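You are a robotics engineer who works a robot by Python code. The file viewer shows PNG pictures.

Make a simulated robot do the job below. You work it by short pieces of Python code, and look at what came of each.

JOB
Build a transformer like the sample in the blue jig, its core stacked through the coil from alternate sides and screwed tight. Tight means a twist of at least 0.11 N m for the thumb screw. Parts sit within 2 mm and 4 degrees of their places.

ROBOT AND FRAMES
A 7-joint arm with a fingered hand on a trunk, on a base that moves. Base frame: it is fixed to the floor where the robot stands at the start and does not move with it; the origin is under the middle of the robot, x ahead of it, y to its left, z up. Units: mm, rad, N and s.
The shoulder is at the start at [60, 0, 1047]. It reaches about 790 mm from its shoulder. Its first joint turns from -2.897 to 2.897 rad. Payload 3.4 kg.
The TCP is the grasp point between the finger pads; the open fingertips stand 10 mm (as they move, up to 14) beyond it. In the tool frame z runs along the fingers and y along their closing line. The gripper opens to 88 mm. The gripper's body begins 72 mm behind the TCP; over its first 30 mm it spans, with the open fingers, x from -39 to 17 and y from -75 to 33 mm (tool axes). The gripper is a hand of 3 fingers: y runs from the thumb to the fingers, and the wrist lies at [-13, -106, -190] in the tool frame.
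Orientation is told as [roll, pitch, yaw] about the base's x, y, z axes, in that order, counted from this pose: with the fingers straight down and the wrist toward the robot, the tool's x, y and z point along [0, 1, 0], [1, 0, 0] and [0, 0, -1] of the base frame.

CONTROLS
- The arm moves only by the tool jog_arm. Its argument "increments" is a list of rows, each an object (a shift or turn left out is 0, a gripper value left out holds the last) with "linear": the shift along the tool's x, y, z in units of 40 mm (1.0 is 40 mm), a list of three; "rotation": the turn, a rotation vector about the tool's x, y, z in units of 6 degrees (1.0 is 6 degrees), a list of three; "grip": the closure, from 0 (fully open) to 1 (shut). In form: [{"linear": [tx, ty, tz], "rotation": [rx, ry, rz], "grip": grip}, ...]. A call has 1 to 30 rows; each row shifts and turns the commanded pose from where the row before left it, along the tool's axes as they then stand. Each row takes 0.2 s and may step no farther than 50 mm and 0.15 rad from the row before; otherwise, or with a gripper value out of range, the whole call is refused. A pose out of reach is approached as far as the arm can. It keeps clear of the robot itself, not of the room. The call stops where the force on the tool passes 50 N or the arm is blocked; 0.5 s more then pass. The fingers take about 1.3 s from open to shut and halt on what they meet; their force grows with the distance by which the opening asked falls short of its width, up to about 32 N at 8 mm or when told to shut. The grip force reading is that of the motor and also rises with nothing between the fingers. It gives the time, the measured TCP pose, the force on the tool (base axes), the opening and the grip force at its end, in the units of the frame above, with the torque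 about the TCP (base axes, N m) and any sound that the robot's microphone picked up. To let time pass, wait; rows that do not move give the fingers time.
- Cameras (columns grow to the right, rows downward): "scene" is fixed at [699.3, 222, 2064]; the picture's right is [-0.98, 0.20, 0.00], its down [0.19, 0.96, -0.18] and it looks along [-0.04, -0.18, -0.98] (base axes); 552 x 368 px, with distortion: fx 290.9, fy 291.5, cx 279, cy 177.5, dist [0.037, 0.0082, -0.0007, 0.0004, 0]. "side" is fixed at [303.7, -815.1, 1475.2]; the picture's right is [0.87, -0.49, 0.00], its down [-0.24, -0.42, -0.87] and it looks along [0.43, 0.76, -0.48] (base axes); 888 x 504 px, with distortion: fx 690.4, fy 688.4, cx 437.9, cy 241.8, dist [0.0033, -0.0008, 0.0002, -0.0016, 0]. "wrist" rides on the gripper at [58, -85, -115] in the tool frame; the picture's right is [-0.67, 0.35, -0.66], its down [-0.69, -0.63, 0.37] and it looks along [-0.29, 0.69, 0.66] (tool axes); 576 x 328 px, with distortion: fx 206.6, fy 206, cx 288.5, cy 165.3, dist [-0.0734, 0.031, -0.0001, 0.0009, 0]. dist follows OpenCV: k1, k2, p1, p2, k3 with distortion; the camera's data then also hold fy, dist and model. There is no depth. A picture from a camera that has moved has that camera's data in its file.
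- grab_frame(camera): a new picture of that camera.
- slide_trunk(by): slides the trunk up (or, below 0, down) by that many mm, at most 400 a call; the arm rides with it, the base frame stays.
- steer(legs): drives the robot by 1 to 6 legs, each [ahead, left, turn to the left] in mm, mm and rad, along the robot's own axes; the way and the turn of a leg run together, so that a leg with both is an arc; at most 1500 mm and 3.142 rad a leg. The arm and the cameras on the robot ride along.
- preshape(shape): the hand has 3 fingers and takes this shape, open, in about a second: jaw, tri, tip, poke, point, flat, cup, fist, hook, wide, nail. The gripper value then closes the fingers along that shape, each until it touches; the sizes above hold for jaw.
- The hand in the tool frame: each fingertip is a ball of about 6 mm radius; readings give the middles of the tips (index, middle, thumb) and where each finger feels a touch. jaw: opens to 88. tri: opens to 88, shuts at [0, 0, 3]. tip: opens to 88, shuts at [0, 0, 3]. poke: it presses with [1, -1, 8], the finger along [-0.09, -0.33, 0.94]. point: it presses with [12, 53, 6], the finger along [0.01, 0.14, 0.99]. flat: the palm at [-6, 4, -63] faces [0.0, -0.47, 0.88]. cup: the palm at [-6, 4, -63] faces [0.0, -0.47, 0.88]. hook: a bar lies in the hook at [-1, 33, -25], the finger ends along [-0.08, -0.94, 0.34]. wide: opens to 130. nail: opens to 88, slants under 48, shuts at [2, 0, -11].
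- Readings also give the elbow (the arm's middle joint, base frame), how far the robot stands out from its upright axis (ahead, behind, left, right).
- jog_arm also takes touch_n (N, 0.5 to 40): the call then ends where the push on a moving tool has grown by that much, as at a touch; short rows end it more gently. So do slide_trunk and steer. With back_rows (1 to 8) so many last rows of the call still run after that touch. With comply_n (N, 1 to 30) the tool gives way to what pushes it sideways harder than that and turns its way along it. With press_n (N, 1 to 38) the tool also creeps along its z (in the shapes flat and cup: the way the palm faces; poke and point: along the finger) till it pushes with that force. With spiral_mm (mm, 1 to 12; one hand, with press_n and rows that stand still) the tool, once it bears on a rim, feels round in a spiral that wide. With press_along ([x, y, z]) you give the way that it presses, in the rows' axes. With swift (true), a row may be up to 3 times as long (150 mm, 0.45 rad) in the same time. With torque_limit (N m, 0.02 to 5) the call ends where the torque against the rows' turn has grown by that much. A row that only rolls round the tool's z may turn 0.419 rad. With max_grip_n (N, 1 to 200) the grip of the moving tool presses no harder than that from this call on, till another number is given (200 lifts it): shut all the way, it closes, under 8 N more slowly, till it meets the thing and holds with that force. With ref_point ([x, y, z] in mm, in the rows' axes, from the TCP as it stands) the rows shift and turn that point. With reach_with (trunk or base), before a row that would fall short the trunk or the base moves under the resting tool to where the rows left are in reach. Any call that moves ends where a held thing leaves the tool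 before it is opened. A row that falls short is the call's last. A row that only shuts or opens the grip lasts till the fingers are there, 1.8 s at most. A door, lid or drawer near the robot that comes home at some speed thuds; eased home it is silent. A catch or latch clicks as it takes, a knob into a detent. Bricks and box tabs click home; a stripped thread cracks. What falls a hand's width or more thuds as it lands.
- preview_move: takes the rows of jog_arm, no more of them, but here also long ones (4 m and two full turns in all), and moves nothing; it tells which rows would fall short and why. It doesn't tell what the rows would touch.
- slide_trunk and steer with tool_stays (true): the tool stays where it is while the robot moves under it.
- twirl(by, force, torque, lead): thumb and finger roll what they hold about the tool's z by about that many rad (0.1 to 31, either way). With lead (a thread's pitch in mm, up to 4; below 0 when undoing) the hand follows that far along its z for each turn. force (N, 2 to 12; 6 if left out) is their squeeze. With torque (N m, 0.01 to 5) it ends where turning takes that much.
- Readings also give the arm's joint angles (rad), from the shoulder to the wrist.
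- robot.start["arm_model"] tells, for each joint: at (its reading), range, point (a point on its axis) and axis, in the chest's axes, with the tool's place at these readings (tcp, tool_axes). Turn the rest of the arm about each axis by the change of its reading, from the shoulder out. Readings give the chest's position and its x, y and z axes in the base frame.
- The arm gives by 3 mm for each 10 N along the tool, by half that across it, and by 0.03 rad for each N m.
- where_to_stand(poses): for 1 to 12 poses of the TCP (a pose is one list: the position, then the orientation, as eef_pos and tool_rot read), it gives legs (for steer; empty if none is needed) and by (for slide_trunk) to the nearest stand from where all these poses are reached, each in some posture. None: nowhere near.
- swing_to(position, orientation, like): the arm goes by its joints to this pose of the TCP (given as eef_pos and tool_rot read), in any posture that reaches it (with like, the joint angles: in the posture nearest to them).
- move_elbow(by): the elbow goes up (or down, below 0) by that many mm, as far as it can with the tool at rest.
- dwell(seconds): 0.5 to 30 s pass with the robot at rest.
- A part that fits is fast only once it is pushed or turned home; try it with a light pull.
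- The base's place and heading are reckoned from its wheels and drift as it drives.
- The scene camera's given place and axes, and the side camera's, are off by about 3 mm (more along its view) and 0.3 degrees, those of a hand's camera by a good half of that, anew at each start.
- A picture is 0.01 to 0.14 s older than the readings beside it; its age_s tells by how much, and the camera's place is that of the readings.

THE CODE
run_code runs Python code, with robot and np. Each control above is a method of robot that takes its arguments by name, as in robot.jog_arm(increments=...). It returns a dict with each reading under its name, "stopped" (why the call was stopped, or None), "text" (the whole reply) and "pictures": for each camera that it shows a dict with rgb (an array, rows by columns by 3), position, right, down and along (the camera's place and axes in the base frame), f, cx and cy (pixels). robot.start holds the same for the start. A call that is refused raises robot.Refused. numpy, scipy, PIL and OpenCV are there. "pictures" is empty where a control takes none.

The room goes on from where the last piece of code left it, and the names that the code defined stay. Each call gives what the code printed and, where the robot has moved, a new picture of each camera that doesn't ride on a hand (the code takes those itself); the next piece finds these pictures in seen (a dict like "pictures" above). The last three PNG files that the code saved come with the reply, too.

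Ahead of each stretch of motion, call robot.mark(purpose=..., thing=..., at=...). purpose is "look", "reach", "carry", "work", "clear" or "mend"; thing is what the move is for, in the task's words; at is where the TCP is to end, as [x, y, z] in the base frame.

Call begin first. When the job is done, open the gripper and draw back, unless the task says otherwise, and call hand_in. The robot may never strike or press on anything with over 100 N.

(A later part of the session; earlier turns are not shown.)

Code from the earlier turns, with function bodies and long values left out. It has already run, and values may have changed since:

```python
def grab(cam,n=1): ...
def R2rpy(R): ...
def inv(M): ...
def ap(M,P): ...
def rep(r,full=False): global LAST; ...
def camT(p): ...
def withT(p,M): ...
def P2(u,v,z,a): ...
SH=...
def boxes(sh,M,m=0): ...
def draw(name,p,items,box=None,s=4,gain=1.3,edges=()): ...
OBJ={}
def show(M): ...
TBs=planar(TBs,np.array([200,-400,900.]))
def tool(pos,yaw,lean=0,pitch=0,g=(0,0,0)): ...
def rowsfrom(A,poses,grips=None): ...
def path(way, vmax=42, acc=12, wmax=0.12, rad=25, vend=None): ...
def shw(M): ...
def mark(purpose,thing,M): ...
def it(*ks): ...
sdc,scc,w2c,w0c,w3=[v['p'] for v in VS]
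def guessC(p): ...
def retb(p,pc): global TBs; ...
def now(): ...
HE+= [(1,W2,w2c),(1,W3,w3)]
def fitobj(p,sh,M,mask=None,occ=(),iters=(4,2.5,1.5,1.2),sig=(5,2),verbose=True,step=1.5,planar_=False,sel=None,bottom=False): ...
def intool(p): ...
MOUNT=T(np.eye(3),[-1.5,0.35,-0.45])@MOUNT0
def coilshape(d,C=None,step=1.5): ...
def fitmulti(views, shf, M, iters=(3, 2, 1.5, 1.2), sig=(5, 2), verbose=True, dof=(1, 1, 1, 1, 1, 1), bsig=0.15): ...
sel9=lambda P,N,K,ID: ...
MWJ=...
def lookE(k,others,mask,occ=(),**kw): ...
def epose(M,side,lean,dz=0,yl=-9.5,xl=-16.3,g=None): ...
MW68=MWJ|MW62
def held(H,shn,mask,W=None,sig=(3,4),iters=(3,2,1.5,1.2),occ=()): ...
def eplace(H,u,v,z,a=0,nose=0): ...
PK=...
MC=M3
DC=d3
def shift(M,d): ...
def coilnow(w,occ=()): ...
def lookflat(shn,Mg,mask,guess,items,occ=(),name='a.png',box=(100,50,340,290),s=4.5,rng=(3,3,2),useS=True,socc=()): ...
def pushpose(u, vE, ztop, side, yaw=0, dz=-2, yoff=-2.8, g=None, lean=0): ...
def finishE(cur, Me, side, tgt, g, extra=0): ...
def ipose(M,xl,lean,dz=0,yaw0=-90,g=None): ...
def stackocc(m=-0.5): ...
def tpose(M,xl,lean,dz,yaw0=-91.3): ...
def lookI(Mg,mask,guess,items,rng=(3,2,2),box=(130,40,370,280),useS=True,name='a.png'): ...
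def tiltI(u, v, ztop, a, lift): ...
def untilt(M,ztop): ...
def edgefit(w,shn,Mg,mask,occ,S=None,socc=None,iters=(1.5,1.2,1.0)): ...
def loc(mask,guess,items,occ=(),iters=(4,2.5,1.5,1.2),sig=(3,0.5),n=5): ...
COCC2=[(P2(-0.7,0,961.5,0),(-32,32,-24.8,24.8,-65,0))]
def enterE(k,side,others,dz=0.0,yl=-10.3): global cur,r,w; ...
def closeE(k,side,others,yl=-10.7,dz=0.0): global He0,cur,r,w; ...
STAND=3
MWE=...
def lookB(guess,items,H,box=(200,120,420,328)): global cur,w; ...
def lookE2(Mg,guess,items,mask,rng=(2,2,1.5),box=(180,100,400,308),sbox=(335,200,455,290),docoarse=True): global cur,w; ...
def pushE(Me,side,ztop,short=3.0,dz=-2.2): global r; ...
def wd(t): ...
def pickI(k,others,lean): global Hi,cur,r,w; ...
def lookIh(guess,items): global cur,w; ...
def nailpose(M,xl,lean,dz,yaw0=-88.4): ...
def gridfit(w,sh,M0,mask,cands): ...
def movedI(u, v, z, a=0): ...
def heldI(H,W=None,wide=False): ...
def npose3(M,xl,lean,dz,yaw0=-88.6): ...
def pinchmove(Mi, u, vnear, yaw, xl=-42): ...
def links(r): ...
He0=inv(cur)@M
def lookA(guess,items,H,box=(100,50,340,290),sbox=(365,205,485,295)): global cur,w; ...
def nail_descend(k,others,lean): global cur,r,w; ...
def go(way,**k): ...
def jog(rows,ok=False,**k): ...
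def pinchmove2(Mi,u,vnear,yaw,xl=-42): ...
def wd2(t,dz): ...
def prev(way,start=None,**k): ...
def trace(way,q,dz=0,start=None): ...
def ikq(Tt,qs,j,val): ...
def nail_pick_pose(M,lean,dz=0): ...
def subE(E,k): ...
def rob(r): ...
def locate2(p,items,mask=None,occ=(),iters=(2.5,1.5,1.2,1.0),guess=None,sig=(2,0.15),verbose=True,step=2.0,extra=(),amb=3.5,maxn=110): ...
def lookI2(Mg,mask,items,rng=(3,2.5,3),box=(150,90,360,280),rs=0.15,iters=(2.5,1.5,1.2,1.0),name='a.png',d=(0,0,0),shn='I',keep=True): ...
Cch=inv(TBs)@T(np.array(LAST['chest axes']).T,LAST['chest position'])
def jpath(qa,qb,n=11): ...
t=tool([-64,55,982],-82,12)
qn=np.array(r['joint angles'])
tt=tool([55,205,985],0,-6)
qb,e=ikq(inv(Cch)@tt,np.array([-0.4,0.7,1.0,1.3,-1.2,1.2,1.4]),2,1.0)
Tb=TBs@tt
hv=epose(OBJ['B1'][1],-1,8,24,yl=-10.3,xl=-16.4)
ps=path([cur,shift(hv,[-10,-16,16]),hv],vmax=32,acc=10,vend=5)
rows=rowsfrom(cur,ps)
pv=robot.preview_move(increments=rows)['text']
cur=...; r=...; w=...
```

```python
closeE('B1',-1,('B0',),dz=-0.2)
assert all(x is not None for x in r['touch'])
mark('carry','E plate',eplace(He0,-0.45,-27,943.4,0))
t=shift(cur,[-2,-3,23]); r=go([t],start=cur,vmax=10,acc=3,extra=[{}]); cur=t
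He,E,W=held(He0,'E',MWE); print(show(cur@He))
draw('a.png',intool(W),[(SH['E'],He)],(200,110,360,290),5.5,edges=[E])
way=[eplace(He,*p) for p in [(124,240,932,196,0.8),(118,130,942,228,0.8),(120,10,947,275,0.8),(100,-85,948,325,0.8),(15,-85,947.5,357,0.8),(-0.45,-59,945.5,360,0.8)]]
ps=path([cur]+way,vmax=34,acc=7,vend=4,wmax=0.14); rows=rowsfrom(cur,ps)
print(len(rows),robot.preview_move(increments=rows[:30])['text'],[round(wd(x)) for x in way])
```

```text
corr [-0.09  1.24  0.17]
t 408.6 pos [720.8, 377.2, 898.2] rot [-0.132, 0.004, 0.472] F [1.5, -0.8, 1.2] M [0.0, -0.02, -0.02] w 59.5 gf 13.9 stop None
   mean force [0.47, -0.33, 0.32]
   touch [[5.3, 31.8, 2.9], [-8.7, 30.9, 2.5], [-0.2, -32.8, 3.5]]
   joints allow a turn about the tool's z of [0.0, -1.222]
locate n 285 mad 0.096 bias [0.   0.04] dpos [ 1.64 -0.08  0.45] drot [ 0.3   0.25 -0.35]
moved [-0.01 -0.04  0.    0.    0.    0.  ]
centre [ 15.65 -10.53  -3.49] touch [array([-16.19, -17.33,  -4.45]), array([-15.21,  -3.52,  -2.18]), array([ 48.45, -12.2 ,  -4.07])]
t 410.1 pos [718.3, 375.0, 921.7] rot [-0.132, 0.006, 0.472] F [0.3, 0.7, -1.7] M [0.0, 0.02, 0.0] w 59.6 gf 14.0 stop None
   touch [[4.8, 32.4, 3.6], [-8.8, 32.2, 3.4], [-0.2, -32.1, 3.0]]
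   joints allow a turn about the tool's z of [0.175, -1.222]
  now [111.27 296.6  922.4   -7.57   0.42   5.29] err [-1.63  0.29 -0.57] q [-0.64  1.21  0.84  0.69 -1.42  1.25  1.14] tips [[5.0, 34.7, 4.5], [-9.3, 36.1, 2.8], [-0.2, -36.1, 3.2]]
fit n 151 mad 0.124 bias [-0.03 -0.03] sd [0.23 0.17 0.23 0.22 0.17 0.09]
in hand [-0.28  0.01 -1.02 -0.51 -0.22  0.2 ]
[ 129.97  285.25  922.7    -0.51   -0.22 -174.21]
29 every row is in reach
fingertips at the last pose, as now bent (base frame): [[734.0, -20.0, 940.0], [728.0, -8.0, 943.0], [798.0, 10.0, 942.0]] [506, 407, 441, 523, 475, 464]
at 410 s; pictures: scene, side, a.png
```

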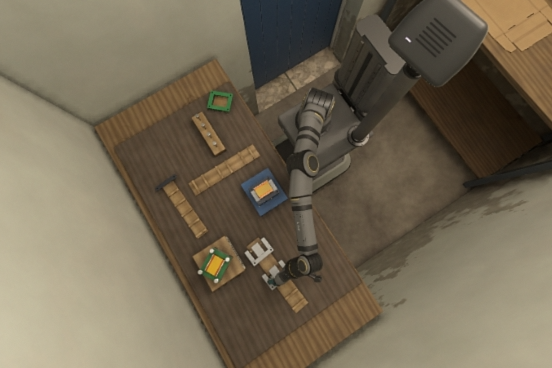

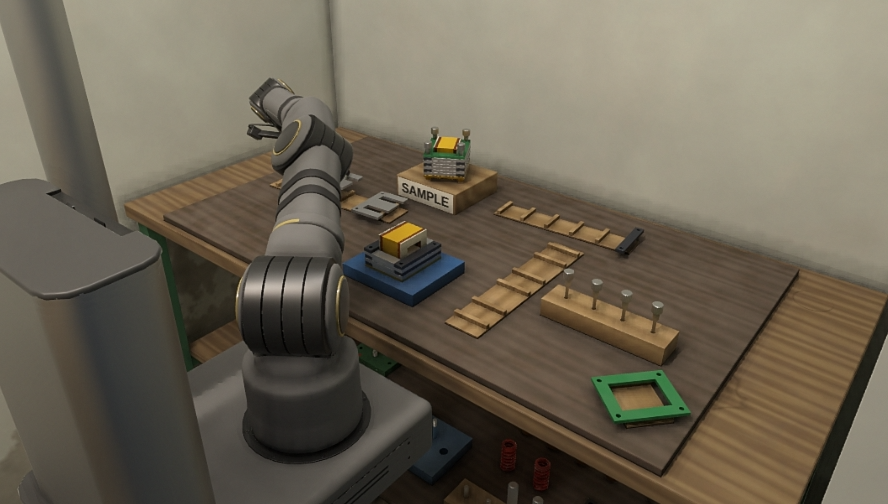

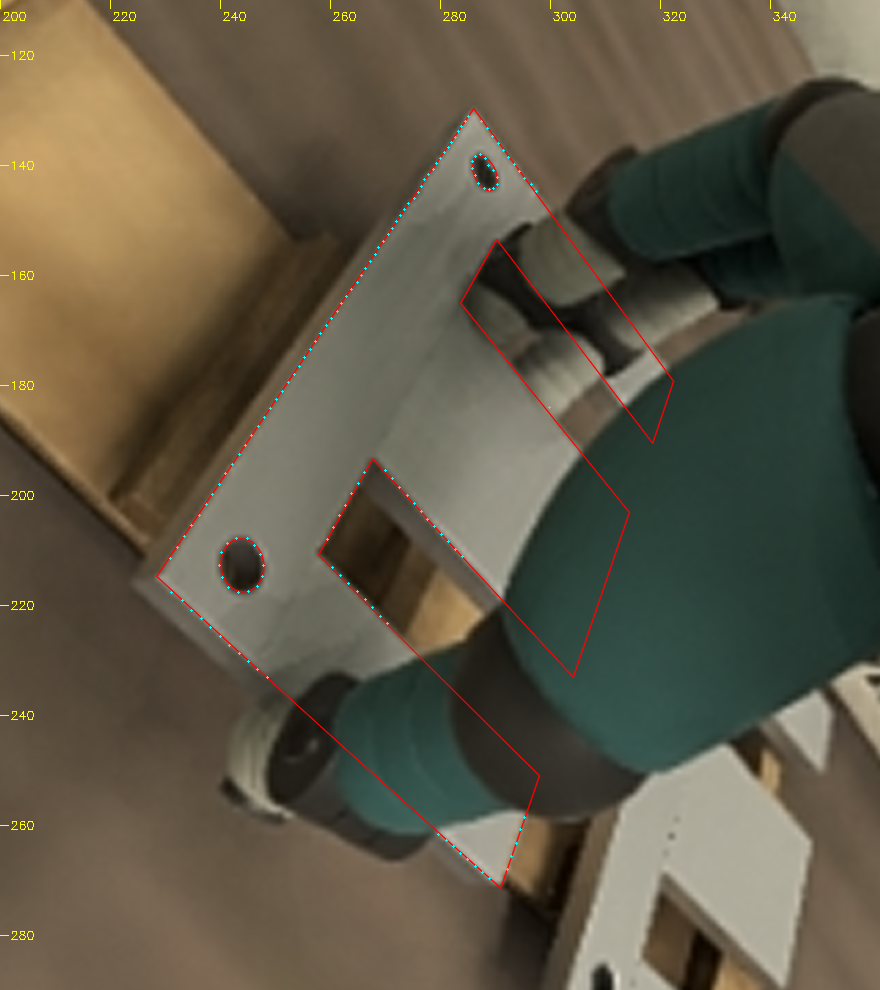

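```python
r=jog(rows+[{}]); print(r['joint angles']); cur=way[-1]
ITB=('J','A2','I2','I1')
def lookB2(items,H,guess=None,box=(130,90,400,328),iters=(3,2,1.5,1.2),rs=0.2,side=True,sbox=(350,215,470,305)):
    global cur,w
    W=grab('wrist',8); g=guessC(W) if guess is None else guess@MOUNT; gt=g@inv(MOUNT); print('guess',shw(gt))
    H2,E=fitobj(intool(W),SH['E'],H,MWE,sig=(1,1.5),iters=(2,1.2),occ=[(inv(gt)@M,b) for M,b in COCC2],verbose=False)
    w,Es=locate2(W,it(*items),MWE,occ=COCC2+stackocc()+boxes(SH['E'],gt@H2,1.5),guess=g,sig=(3,rs),iters=iters); cur=retb(W,w); HE.append((STAND,W,w))
    print('tcp',shw(cur),'E',show(cur@H2),'slip',show(inv(H)@H2))
    Mc,Ec=fitmulti([(w,MWE,PK+stackocc(0)+boxes(SH['E'],cur@H2,1),1,sel9)],lambda C:coilshape(DC,C),MC,iters=(2,1.2),dof=(1,1,0,0,0,0),verbose=False); print('coil',show(Mc))
    draw('a.png',w,it(*items)+[(SH['E'],cur@H2)],box,4.5,edges=Es+Ec+[E])
    if side:
        S=withT(grab('side',6),camT(sdc)); draw('b.png',S,[(SH['E'],cur@H2)],sbox,9)
    return H2
He=lookB2(ITB,He,iters=(6,4,2.5,1.5,1.2),rs=0.3)
```

```text
t 416.3 pos [763.8, -3.1, 945.3] rot [-0.16, -0.001, -2.771] F [-0.3, 0.2, -1.3] M [-0.01, -0.02, 0.02] w 58.8 gf 14.3 stop None
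   touch [[5.0, 31.7, 4.0], [-8.6, 31.6, 2.4], [-1.6, -31.5, 3.2]]
   joints allow a turn about the tool's z of [2.967, -0.873]
[0.714, 1.182, 1.44, 1.504, -0.618, 1.85, -2.391]
guess [ 13.4  -69.89 946.48  -9.3    0.08 179.38]
locate2 [(65, 0.08), (44, 0.06), (4, 0.31), (35, 0.13)] bias [-0.01  0.02] dpos [ 2.07  0.27 -0.95] drot [0.1  0.06 0.12]
tcp [ 15.21 -69.61 945.75  -9.4    0.02 179.5 ] E [ -1.25 -56.8  944.85   1.33  -0.69   1.17] slip [-0.58  0.08 -1.06  0.11 -0.62  1.13]
coil [ -0.42  -0.69 960.78   0.65  -0.41  -0.07]
at 416 s; pictures: scene, side, a.png, b.png
```

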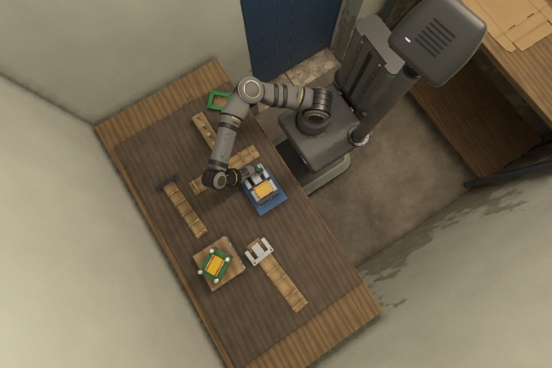

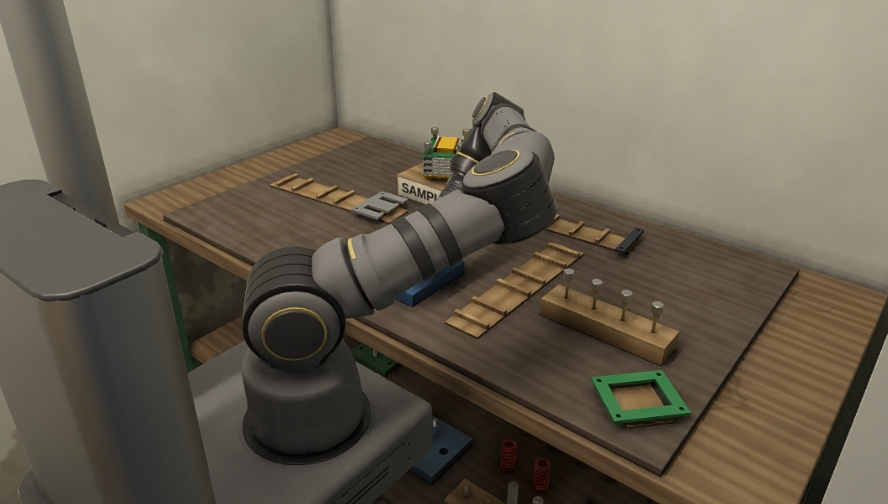

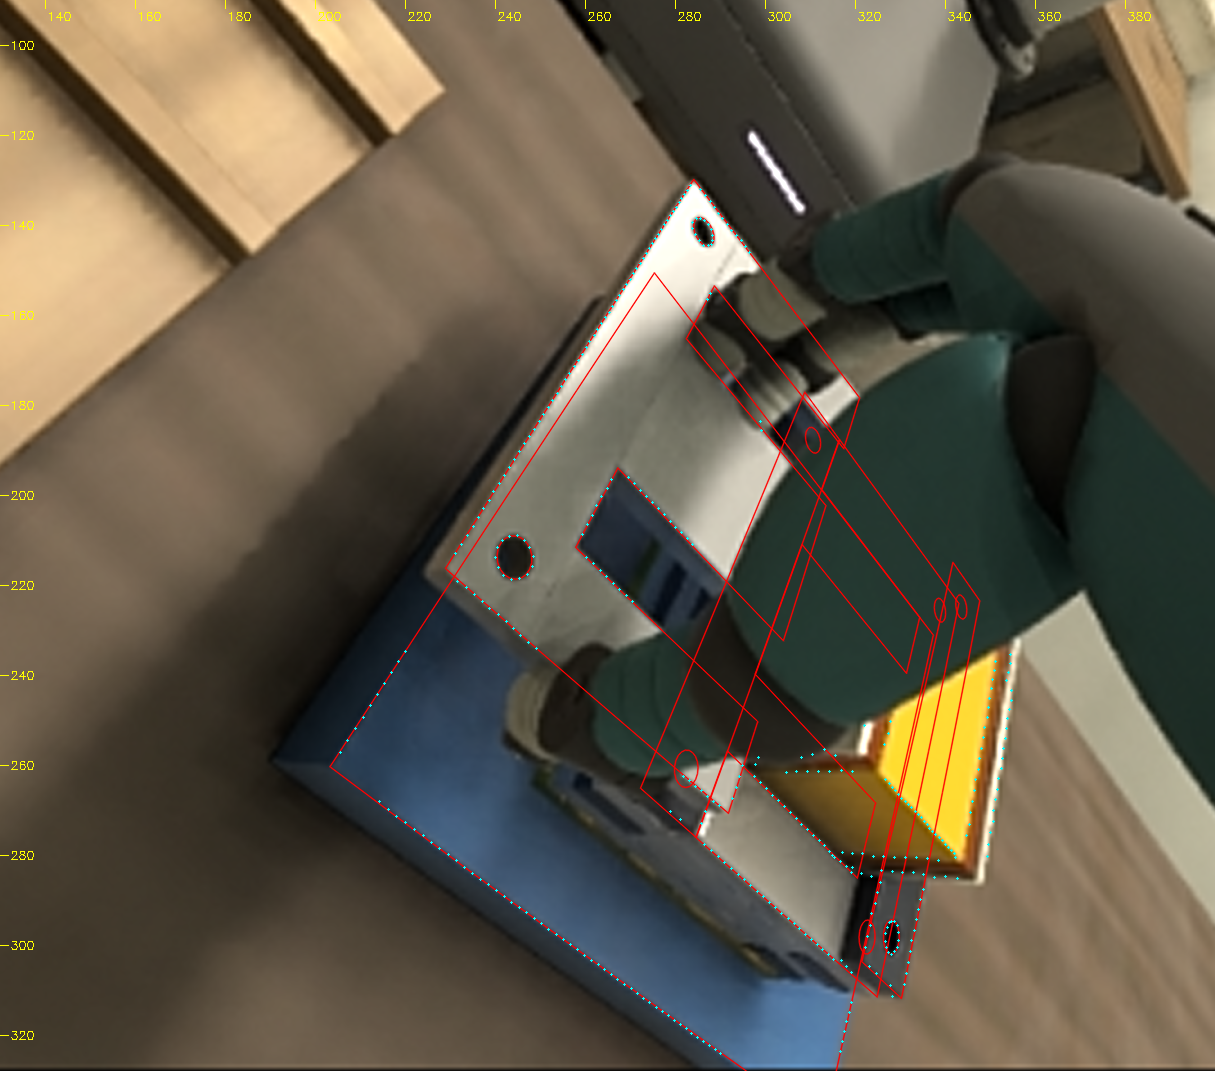

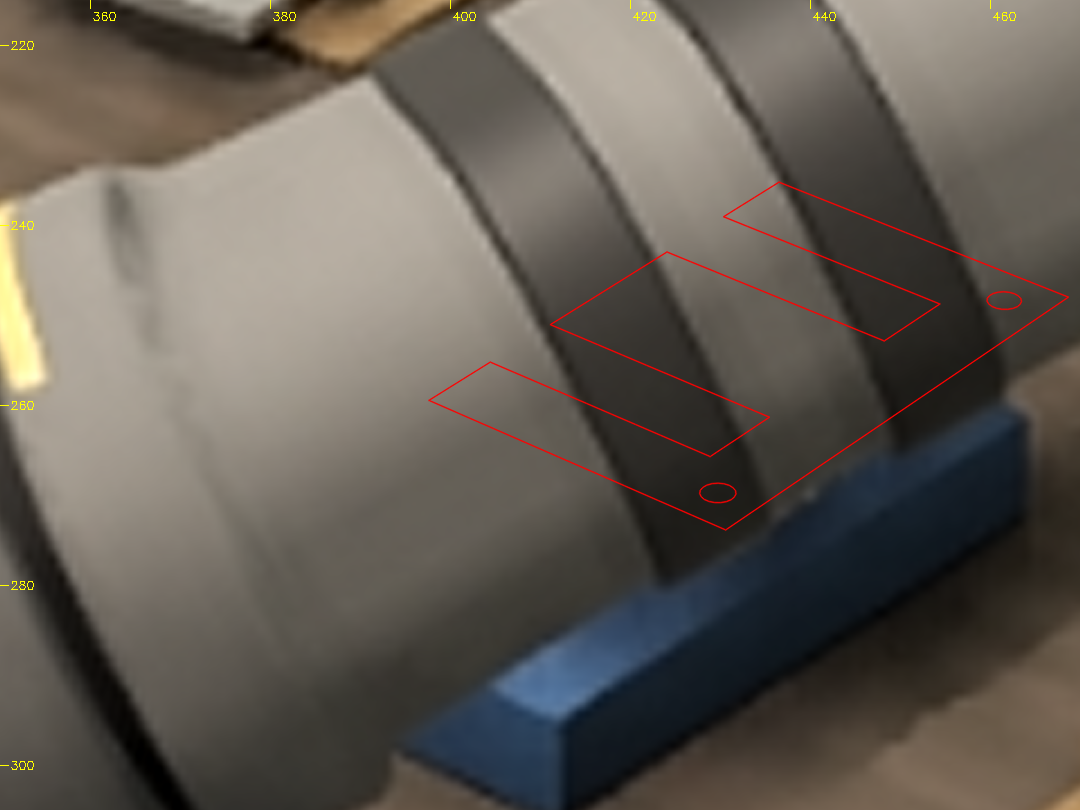

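```python
print('touch in plate',ap(inv(He),np.array(r['touch'])),'tips',ap(inv(He),np.array(r['fingertips'])))
t=eplace(He,-0.45,-50.4,943.3,0,0.8)
r=go([t],start=cur,vmax=3,acc=1.5,extra=[{}])
He=lookB2(ITB,He,box=(190,120,400,328),side=False)
```

```text
touch in plate [[-15.66 -16.59  -3.3 ]
 [-15.13  -3.35   0.19]
 [ 47.71 -12.03  -2.28]] tips [[-18.66 -16.43  -3.76]
 [-19.61  -2.47  -0.06]
 [ 52.3  -12.6   -2.09]]
t 417.3 pos [763.3, 2.5, 942.3] rot [-0.144, -0.01, -2.789] F [0.3, -0.2, -2.4] M [0.01, -0.05, -0.01] w 57.4 gf 14.1 stop None
   touch [[5.8, 32.4, 4.4], [-9.0, 32.0, 2.7], [-0.2, -32.4, 2.6]]
   joints allow a turn about the tool's z of [2.793, -0.873]
  now [ 17.04 -64.75 944.03  -8.42  -0.42 178.52] err [ 1.28 -1.21 -0.09] q [ 0.69  1.18  1.43  1.49 -0.61  1.85 -2.37] tips [[5.0, 34.7, 4.5], [-9.3, 36.1, 2.8], [-0.3, -36.3, 2.2]]
guess [ 17.04 -64.75 944.03  -8.42  -0.42 178.52]
locate2 [(64, 0.08), (40, 0.06), (36, 0.15)] bias [-0.01  0.02] dpos [-0.82  0.14 -0.45] drot [0.03 0.06 0.04]
tcp [ 16.05 -64.61 943.71  -8.45  -0.48 178.56] E [ -0.15 -51.72 942.78   0.45  -0.3   -0.15] slip [ 0.06 -0.19  0.03  0.06 -0.14 -0.39]
coil [ -0.47  -0.77 960.78   0.65  -0.41  -0.07]
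at 417 s; pictures: scene, side, a.png
```

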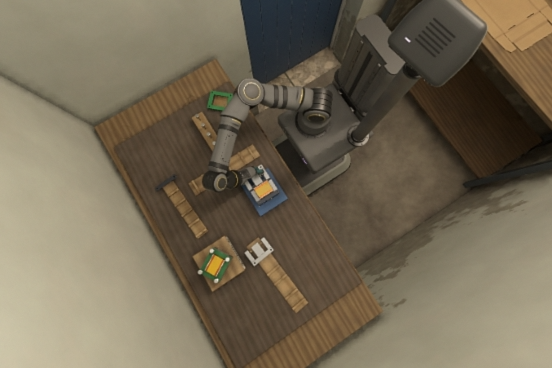

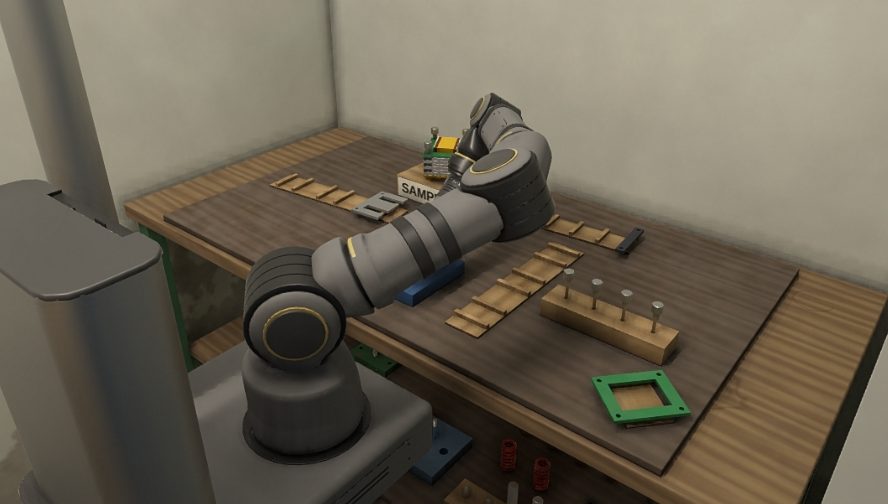

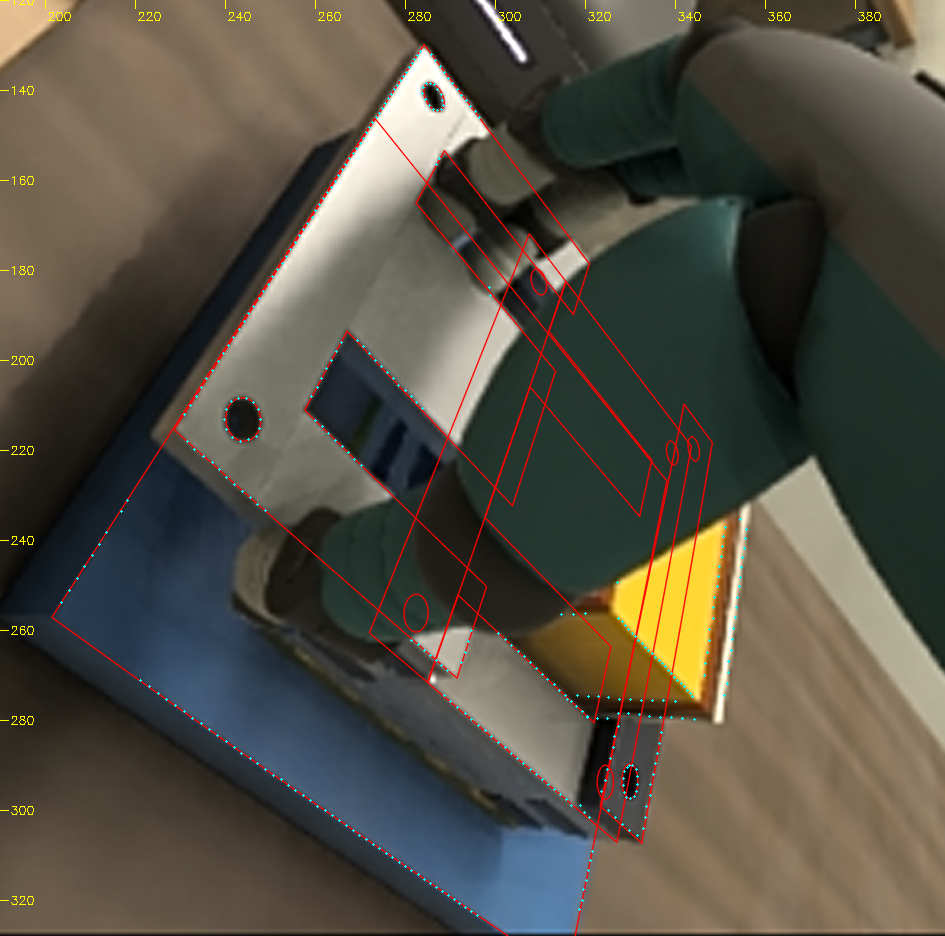

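```python
way=[eplace(He,-0.55,-48.5,943.0,0,0.7),eplace(He,-0.5,-27.3,943.0,0,0.8)]
r=go(way,start=cur,vmax=4,acc=1.5,rad=1,extra=[{}],kw={'touch_n':2.2})
He=lookB2(ITB,He,box=(190,120,400,328),side=False)
```

```text
t 418.7 pos [760.9, 5.9, 944.9] rot [-0.152, -0.016, -2.787] F [-0.2, -0.4, -2.8] M [0.03, -0.03, 0.01] w 57.6 gf 14.4 stop stopped in row 5: the force on the tool changed by as much as was asked; the commanded pose now lies on the row's line, as far along as the tool got
   touch [[4.9, 31.8, 3.9], [-9.0, 32.6, 3.1], [0.9, -32.3, 2.8]]
   joints allow a turn about the tool's z of [2.793, -0.873]
   stopped in row 5 the force on the tool changed by as much as was asked; the commanded pose now lies on the row's line, as far along as the tool got
  now [ 15.49 -59.37 944.15  -8.68  -0.76 178.59] err [ -0.25 -19.22   0.38] q [ 0.68  1.19  1.42  1.48 -0.6   1.85 -2.36] tips [[5.0, 34.7, 4.5], [-9.3, 36.1, 2.8], [-0.6, -34.8, 3.3]]
guess [ 15.49 -59.37 944.15  -8.68  -0.76 178.59]
locate2 [(99, 0.06), (40, 0.08), (1, 0.73), (36, 0.12)] bias [-0.03  0.02] dpos [ 0.68 -0.74  0.2 ] drot [0.04 0.06 0.03]
tcp [ 16.04 -60.07 944.49  -8.72  -0.81 178.62] E [ -0.29 -47.17 943.8    1.22   0.31  -0.77] slip [-0.11  0.03  0.09  0.5   0.28 -0.69]
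coil [ -0.07  -2.02 960.77   0.65  -0.41  -0.07]
at 419 s; pictures: scene, side, a.png
```

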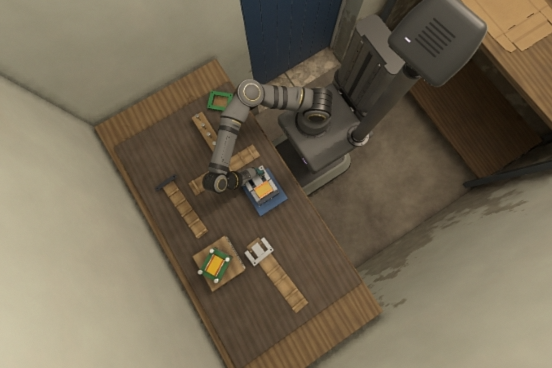

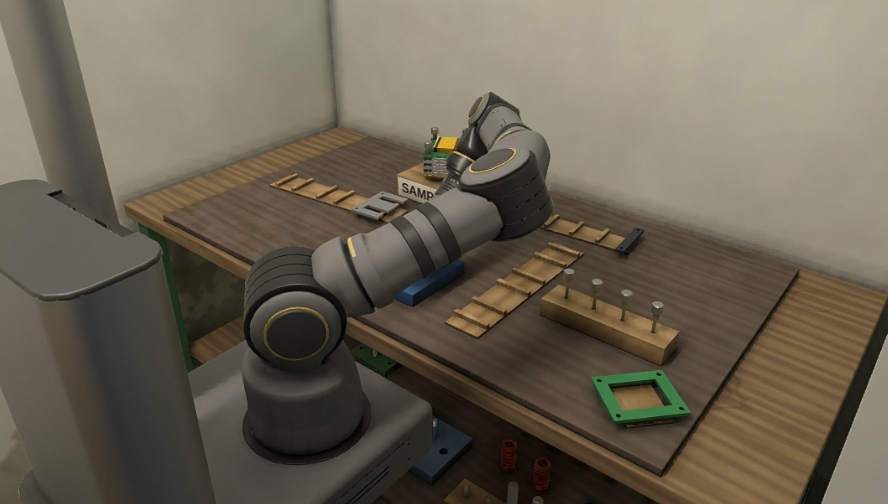

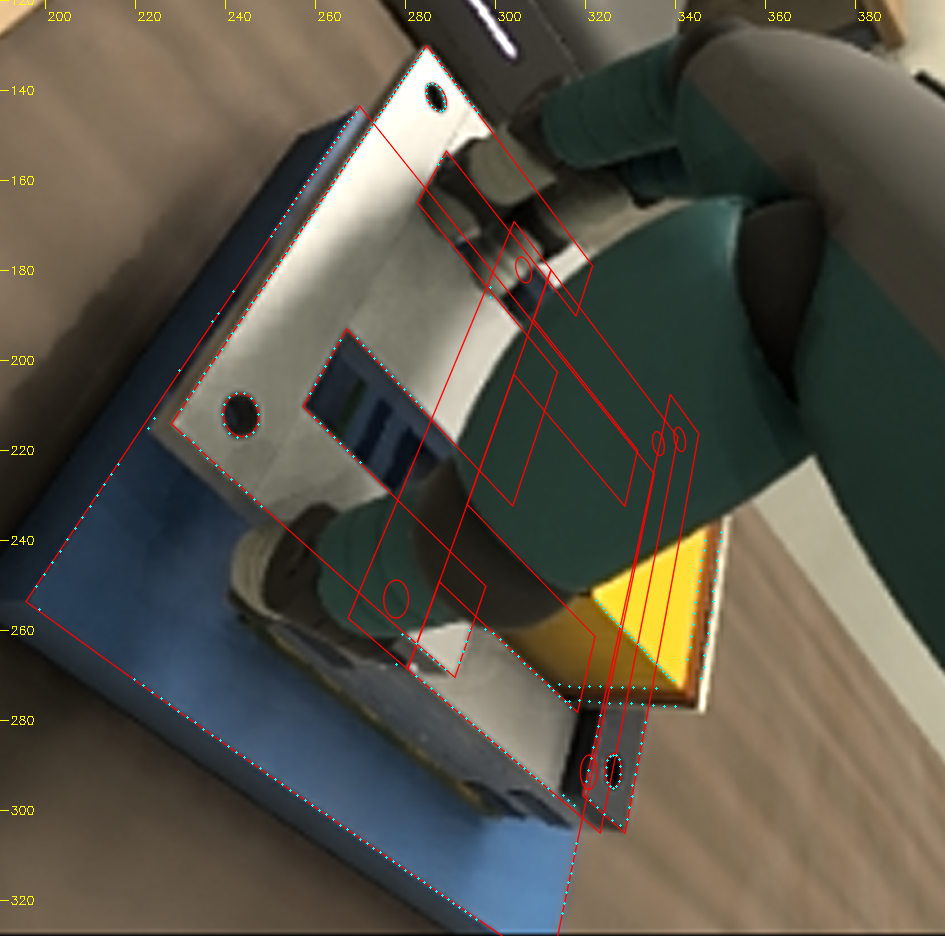

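```python
t=eplace(He,-0.95,-48.6,943.0,-0.2,0.9)
r=go([t],start=cur,vmax=1.5,acc=1,extra=[{},{}])
He=lookB2(ITB,He,box=(190,120,400,328),side=False); print('tongue tip',ap(cur@He,np.array([[-16,24,0],[16,24,0]])))
```

```text
t 420.0 pos [762.0, 5.2, 943.1] rot [-0.146, -0.008, -2.779] F [-0.1, -0.2, -1.6] M [0.02, -0.02, 0.01] w 57.6 gf 14.0 stop None
   mean force [0.0, -0.19, -2.31]
   touch [[5.1, 31.6, 4.0], [-9.1, 32.4, 2.7], [-0.4, -32.0, 2.5]]
   joints allow a turn about the tool's z of [2.793, -0.873]
  now [ 13.69 -61.84 943.87  -8.24  -0.25 179.15] err [-1.81 -0.51  0.01] q [ 0.68  1.18  1.43  1.49 -0.61  1.84 -2.37] tips [[5.0, 34.7, 4.5], [-9.3, 36.1, 2.8], [-0.6, -34.8, 3.3]]
guess [ 13.69 -61.84 943.87  -8.24  -0.25 179.15]
locate2 [(65, 0.09), (42, 0.09), (3, 0.51), (36, 0.13)] bias [-0.02  0.02] dpos [ 1.08  0.25 -0.26] drot [0.12 0.06 0.  ]
tcp [ 14.67 -61.37 943.85  -8.36  -0.31 179.15] E [ -1.81 -48.56 942.83   0.84  -0.17  -0.34] slip [-0.05  0.07 -0.1  -0.02  0.02 -0.1 ]
coil [ -0.54  -1.39 960.77   0.65  -0.41  -0.07]
tongue tip [[-17.67 -24.47 943.14]
 [ 14.33 -24.66 943.23]]
at 420 s; pictures: scene, side, a.png
```

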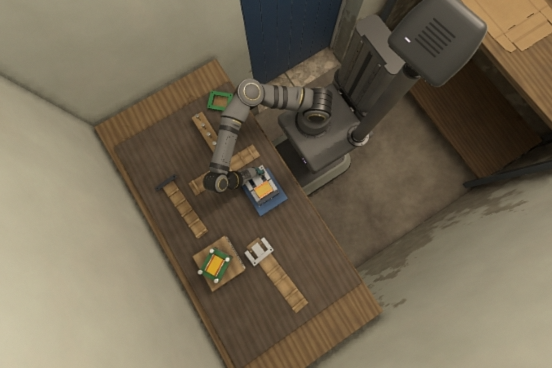

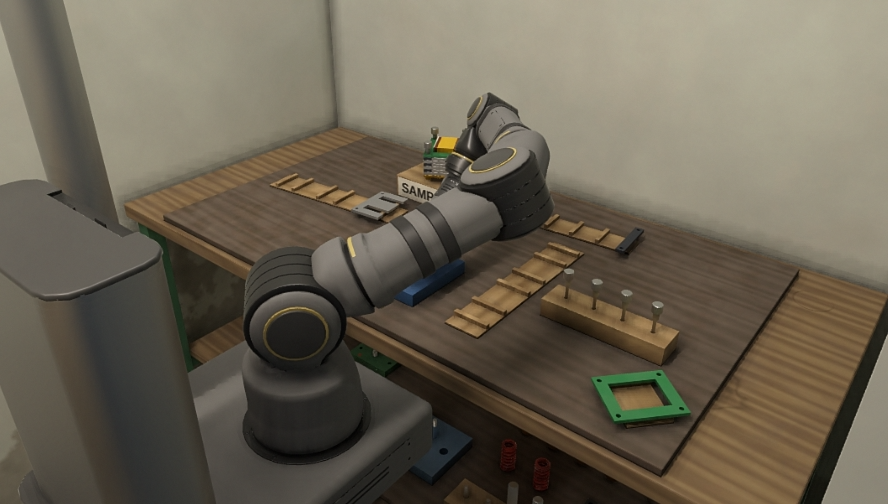

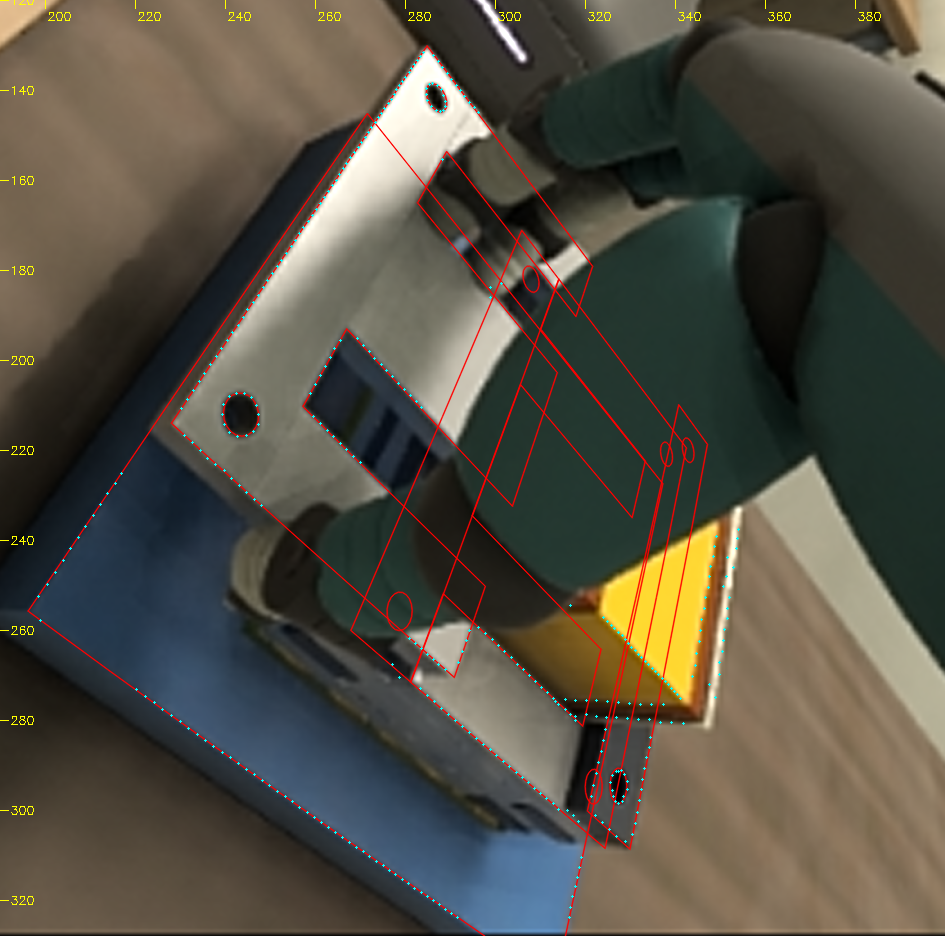

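```python
t=eplace(He,-0.8,-48.4,943.0,-0.2,0.85)
r=go([t],start=cur,vmax=1.5,acc=1,extra=[{},{}])
He=lookB2(ITB,He,box=(190,120,400,328),side=False); print('tongue tip',ap(cur@He,np.array([[-16,24,0],[16,24,0]])))
```

```text
t 420.8 pos [762.2, 6.4, 942.1] rot [-0.147, -0.014, -2.778] F [-0.7, 1.2, -2.6] M [0.02, -0.08, 0.0] w 57.6 gf 13.7 stop None
   mean force [0.1, -0.04, -2.39]
   touch [[4.2, 32.2, 3.5], [-9.2, 32.4, 3.0], [-0.1, -31.9, 2.8]]
   joints allow a turn about the tool's z of [2.793, -0.873]
  now [ 17.2  -60.67 943.24  -8.51  -0.68 179.15] err [ 1.49  0.51 -0.73] q [ 0.67  1.19  1.42  1.48 -0.61  1.85 -2.37] tips [[5.0, 34.7, 4.5], [-9.3, 36.1, 2.8], [-0.6, -34.8, 3.3]]
guess [ 17.2  -60.67 943.24  -8.51  -0.68 179.15]
locate2 [(67, 0.07), (37, 0.07), (2, 0.37), (36, 0.12)] bias [-0.03  0.02] dpos [-0.79 -0.32 -0.19] drot [0.08 0.06 0.01]
tcp [ 16.29 -60.87 943.23  -8.59  -0.74 179.16] E [ -0.22 -48.05 942.36   1.06   0.26  -0.32] slip [-0.02  0.01 -0.03 -0.01  0.01  0.01]
coil [ -0.08  -1.6  960.77   0.65  -0.41  -0.07]
tongue tip [[-16.08 -23.97 942.88]
 [ 15.92 -24.14 942.73]]
at 421 s; pictures: scene, side, a.png
```

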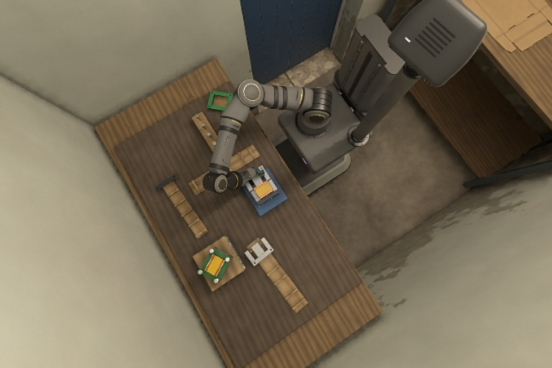

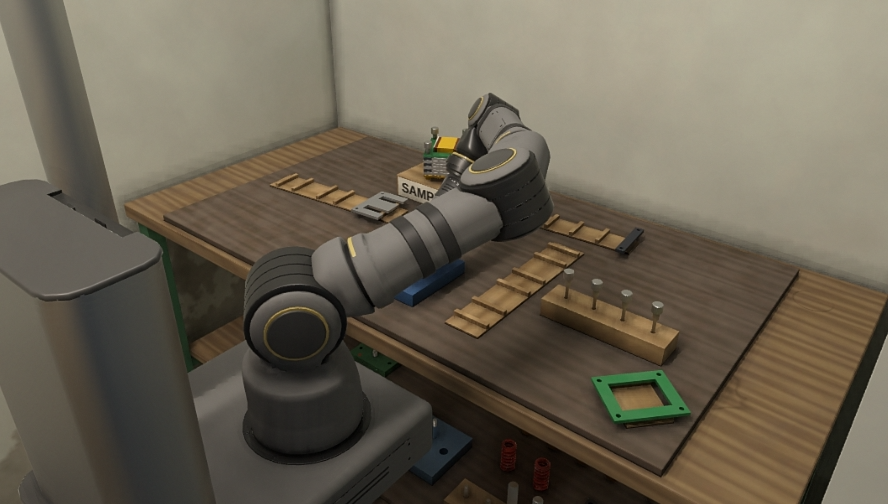

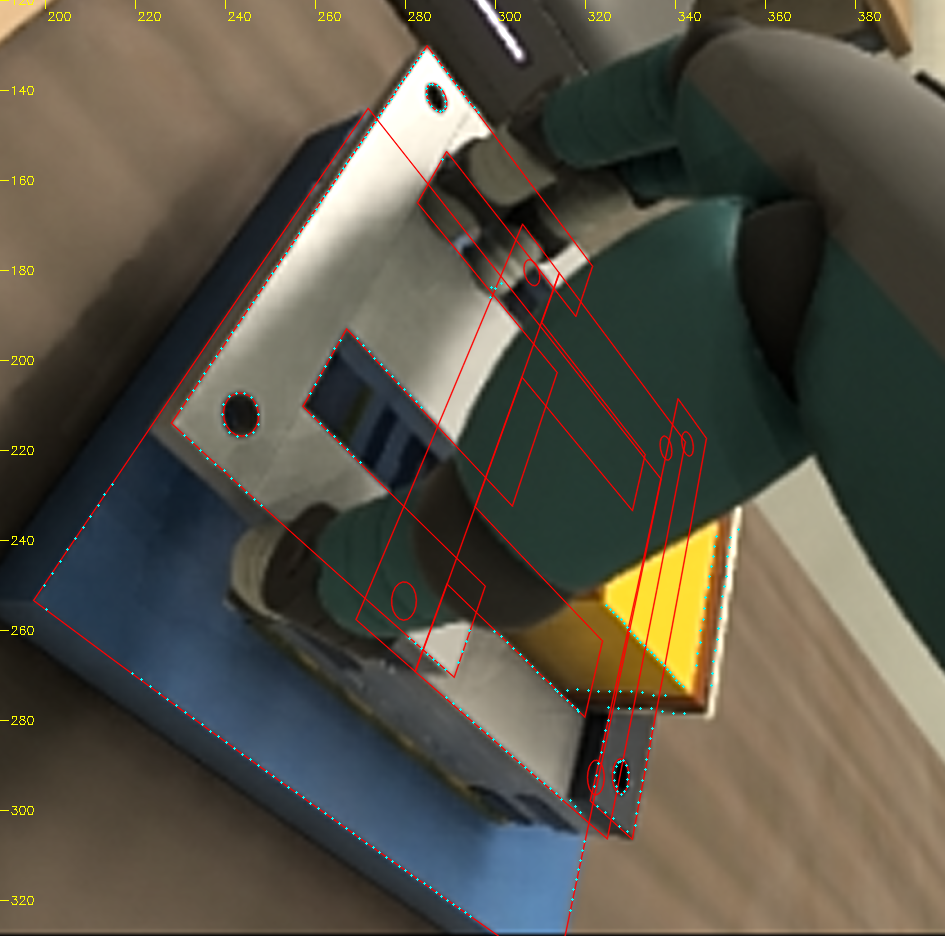

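```python
a=shift(cur,[-0.6,-3.5,0.5]); b=eplace(He,-0.8,-27.3,943.0,-0.2,0.9)
ps=path([cur,a],vmax=2,acc=1.5)+path([a,b],vmax=4,acc=1.5)
r=jog(rowsfrom(cur,ps)+[{}],ok=True,touch_n=2.5)
He=lookB2(ITB,He,box=(190,120,400,328),side=False); print('tongue tip',ap(cur@He,np.array([[-16,24,0],[16,24,0]])))
```

```text
t 423.6 pos [754.8, 24.5, 944.0] rot [-0.144, -0.005, -2.776] F [-0.4, -1.2, -2.6] M [-0.02, -0.01, -0.02] w 58.3 gf 14.0 stop None
   touch [[5.5, 31.4, 2.6], [-9.1, 32.2, 3.9], [-0.3, -32.1, 2.9]]
   joints allow a turn about the tool's z of [2.793, -0.873]
guess [ 17.46 -40.51 944.82  -8.2   -0.15 179.34]
locate2 [(130, 0.05), (21, 0.09), (37, 0.15)] bias [-0.02  0.02] dpos [-1.52 -0.36 -0.41] drot [ 0.01  0.14 -0.04]
tcp [ 15.74 -40.79 944.63  -8.21  -0.29 179.3 ] E [ -0.11 -28.15 943.48  -2.87  -0.25   0.42] slip [ 0.68 -0.14 -0.07 -3.55 -0.06  0.59]
coil [ -0.7   -0.84 960.78   0.65  -0.41  -0.07]
tongue tip [[-16.29  -4.3  942.2 ]
 [ 15.71  -4.06 942.35]]
at 424 s; pictures: scene, side, a.png
```

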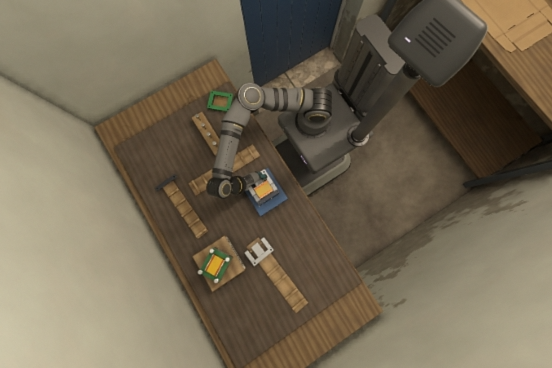

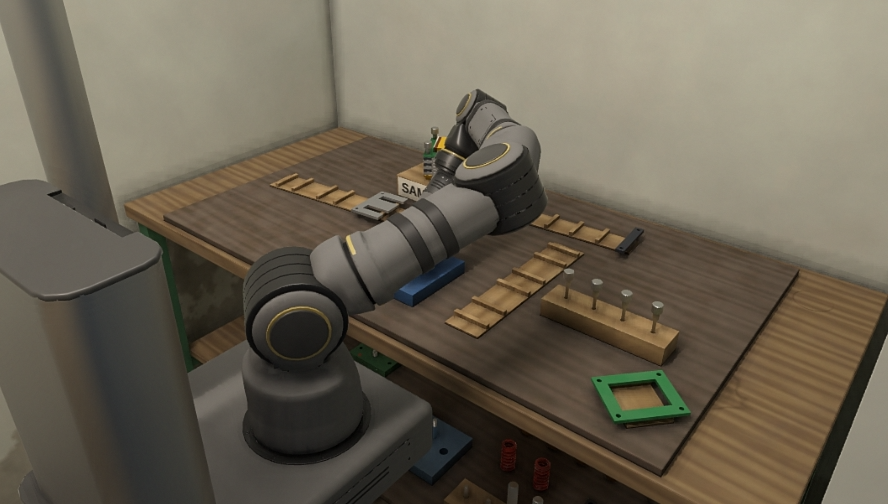

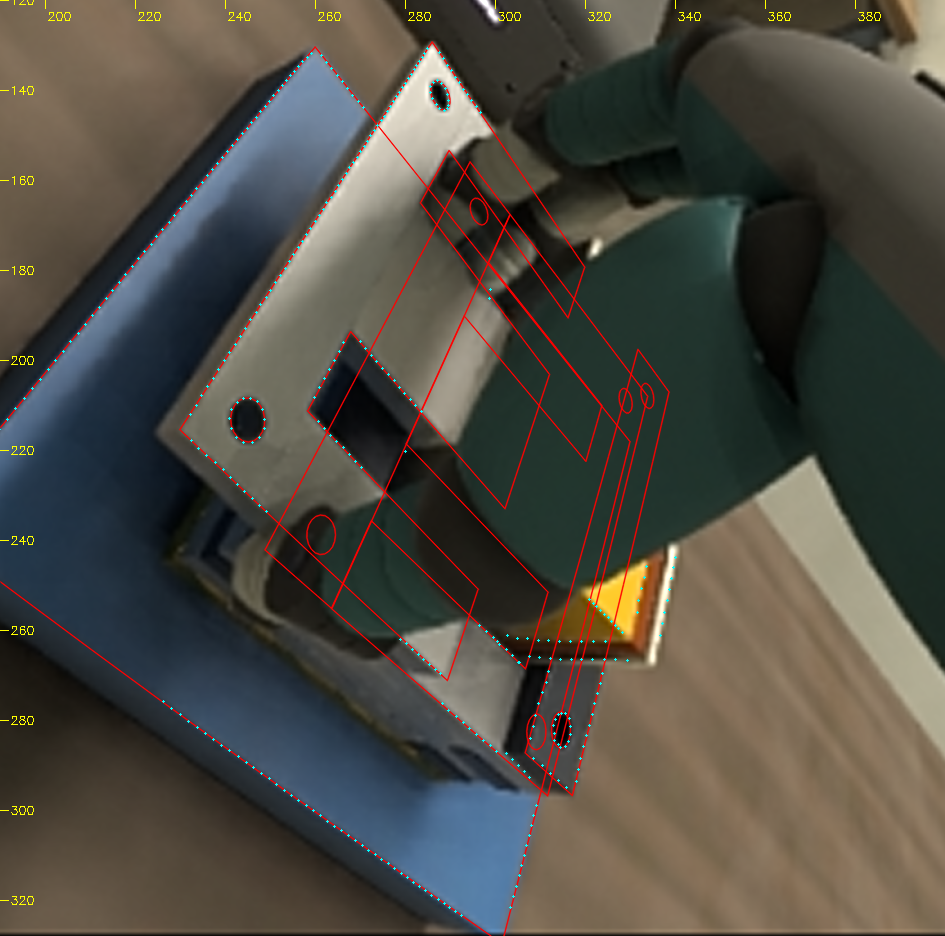

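```python
t1=shift(cur,[-0.3,1.1,-1.3])
r=jog(rowsfrom(cur,path([cur,t1],vmax=1.2,acc=1))+[{}],ok=True,touch_n=3)
He=lookB2(ITB,He,box=(190,120,400,328),side=False); Mh=cur@He
if Mh[1,3]>-28.0:
    mark('clear','E plate',shift(cur,[0,-2,14]))
    t2=shift(cur,[0,-1.5,14])
    rows=[{'grip':1-67.5/88},{}]+rowsfrom(cur,path([cur,shift(cur,[0,-0.3,6]),t2],vmax=6,acc=2,rad=2))+[{}]
    r=jog(rows,ok=True)
    if r['stopped']: print(r['text'])
    else: cur,Me,w=lookI2(P2(Mh[0,3],Mh[1,3],939.7,0),MW68,('J','A2','I1'),box=(180,110,400,328),shn='E',rng=(2,2.5,1.5))
```

```text
t 424.6 pos [753.7, 26.1, 942.6] rot [-0.144, -0.005, -2.776] F [0.9, -0.2, -1.6] M [-0.02, -0.02, -0.02] w 57.4 gf 14.6 stop None
   touch [[5.7, 31.9, 3.1], [-9.6, 32.6, 4.1], [-0.3, -32.0, 3.3]]
   joints allow a turn about the tool's z of [2.793, -0.873]
guess [ 14.1  -40.4  943.05  -8.21  -0.15 179.24]
locate2 [(130, 0.05), (24, 0.11), (37, 0.13)] bias [-0.03  0.02] dpos [ 1.44  0.66 -0.14] drot [ 0.04  0.11 -0.03]
tcp [ 15.38 -39.62 943.12  -8.25  -0.26 179.21] E [ -0.84 -26.75 941.54  -2.79   0.02  -0.25] slip [-0.39  0.23 -0.42  0.03  0.33 -0.56]
coil [ -0.34  -1.51 960.77   0.65  -0.41  -0.07]
t 427.1 pos [755.5, 23.5, 956.5] rot [-0.143, -0.007, -2.777] F [-0.6, 0.3, 0.3] M [0.0, 0.0, -0.02] w 66.8 gf 0.0 stop None
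   joints allow a turn about the tool's z of [2.793, -0.873]
guess [ 15.35 -40.45 956.02  -8.28  -0.16 179.16]
locate2 [(133, 0.06), (15, 0.18), (33, 0.08)] bias [-0.03  0.02] dpos [ 0.51 -0.81  1.2 ] drot [0.01 0.07 0.01]
tcp [ 15.72 -41.26 957.34  -8.3   -0.22 179.16]
fitmulti [(182, 0.072)] bias [-0.13 -0.05]
flat [ -0.18 -27.42 939.7    0.     0.     0.23] | 6dof [ -0.59 -27.15 939.08  -0.05  -0.02   0.24]
at 427 s; pictures: scene, side, a.png
```

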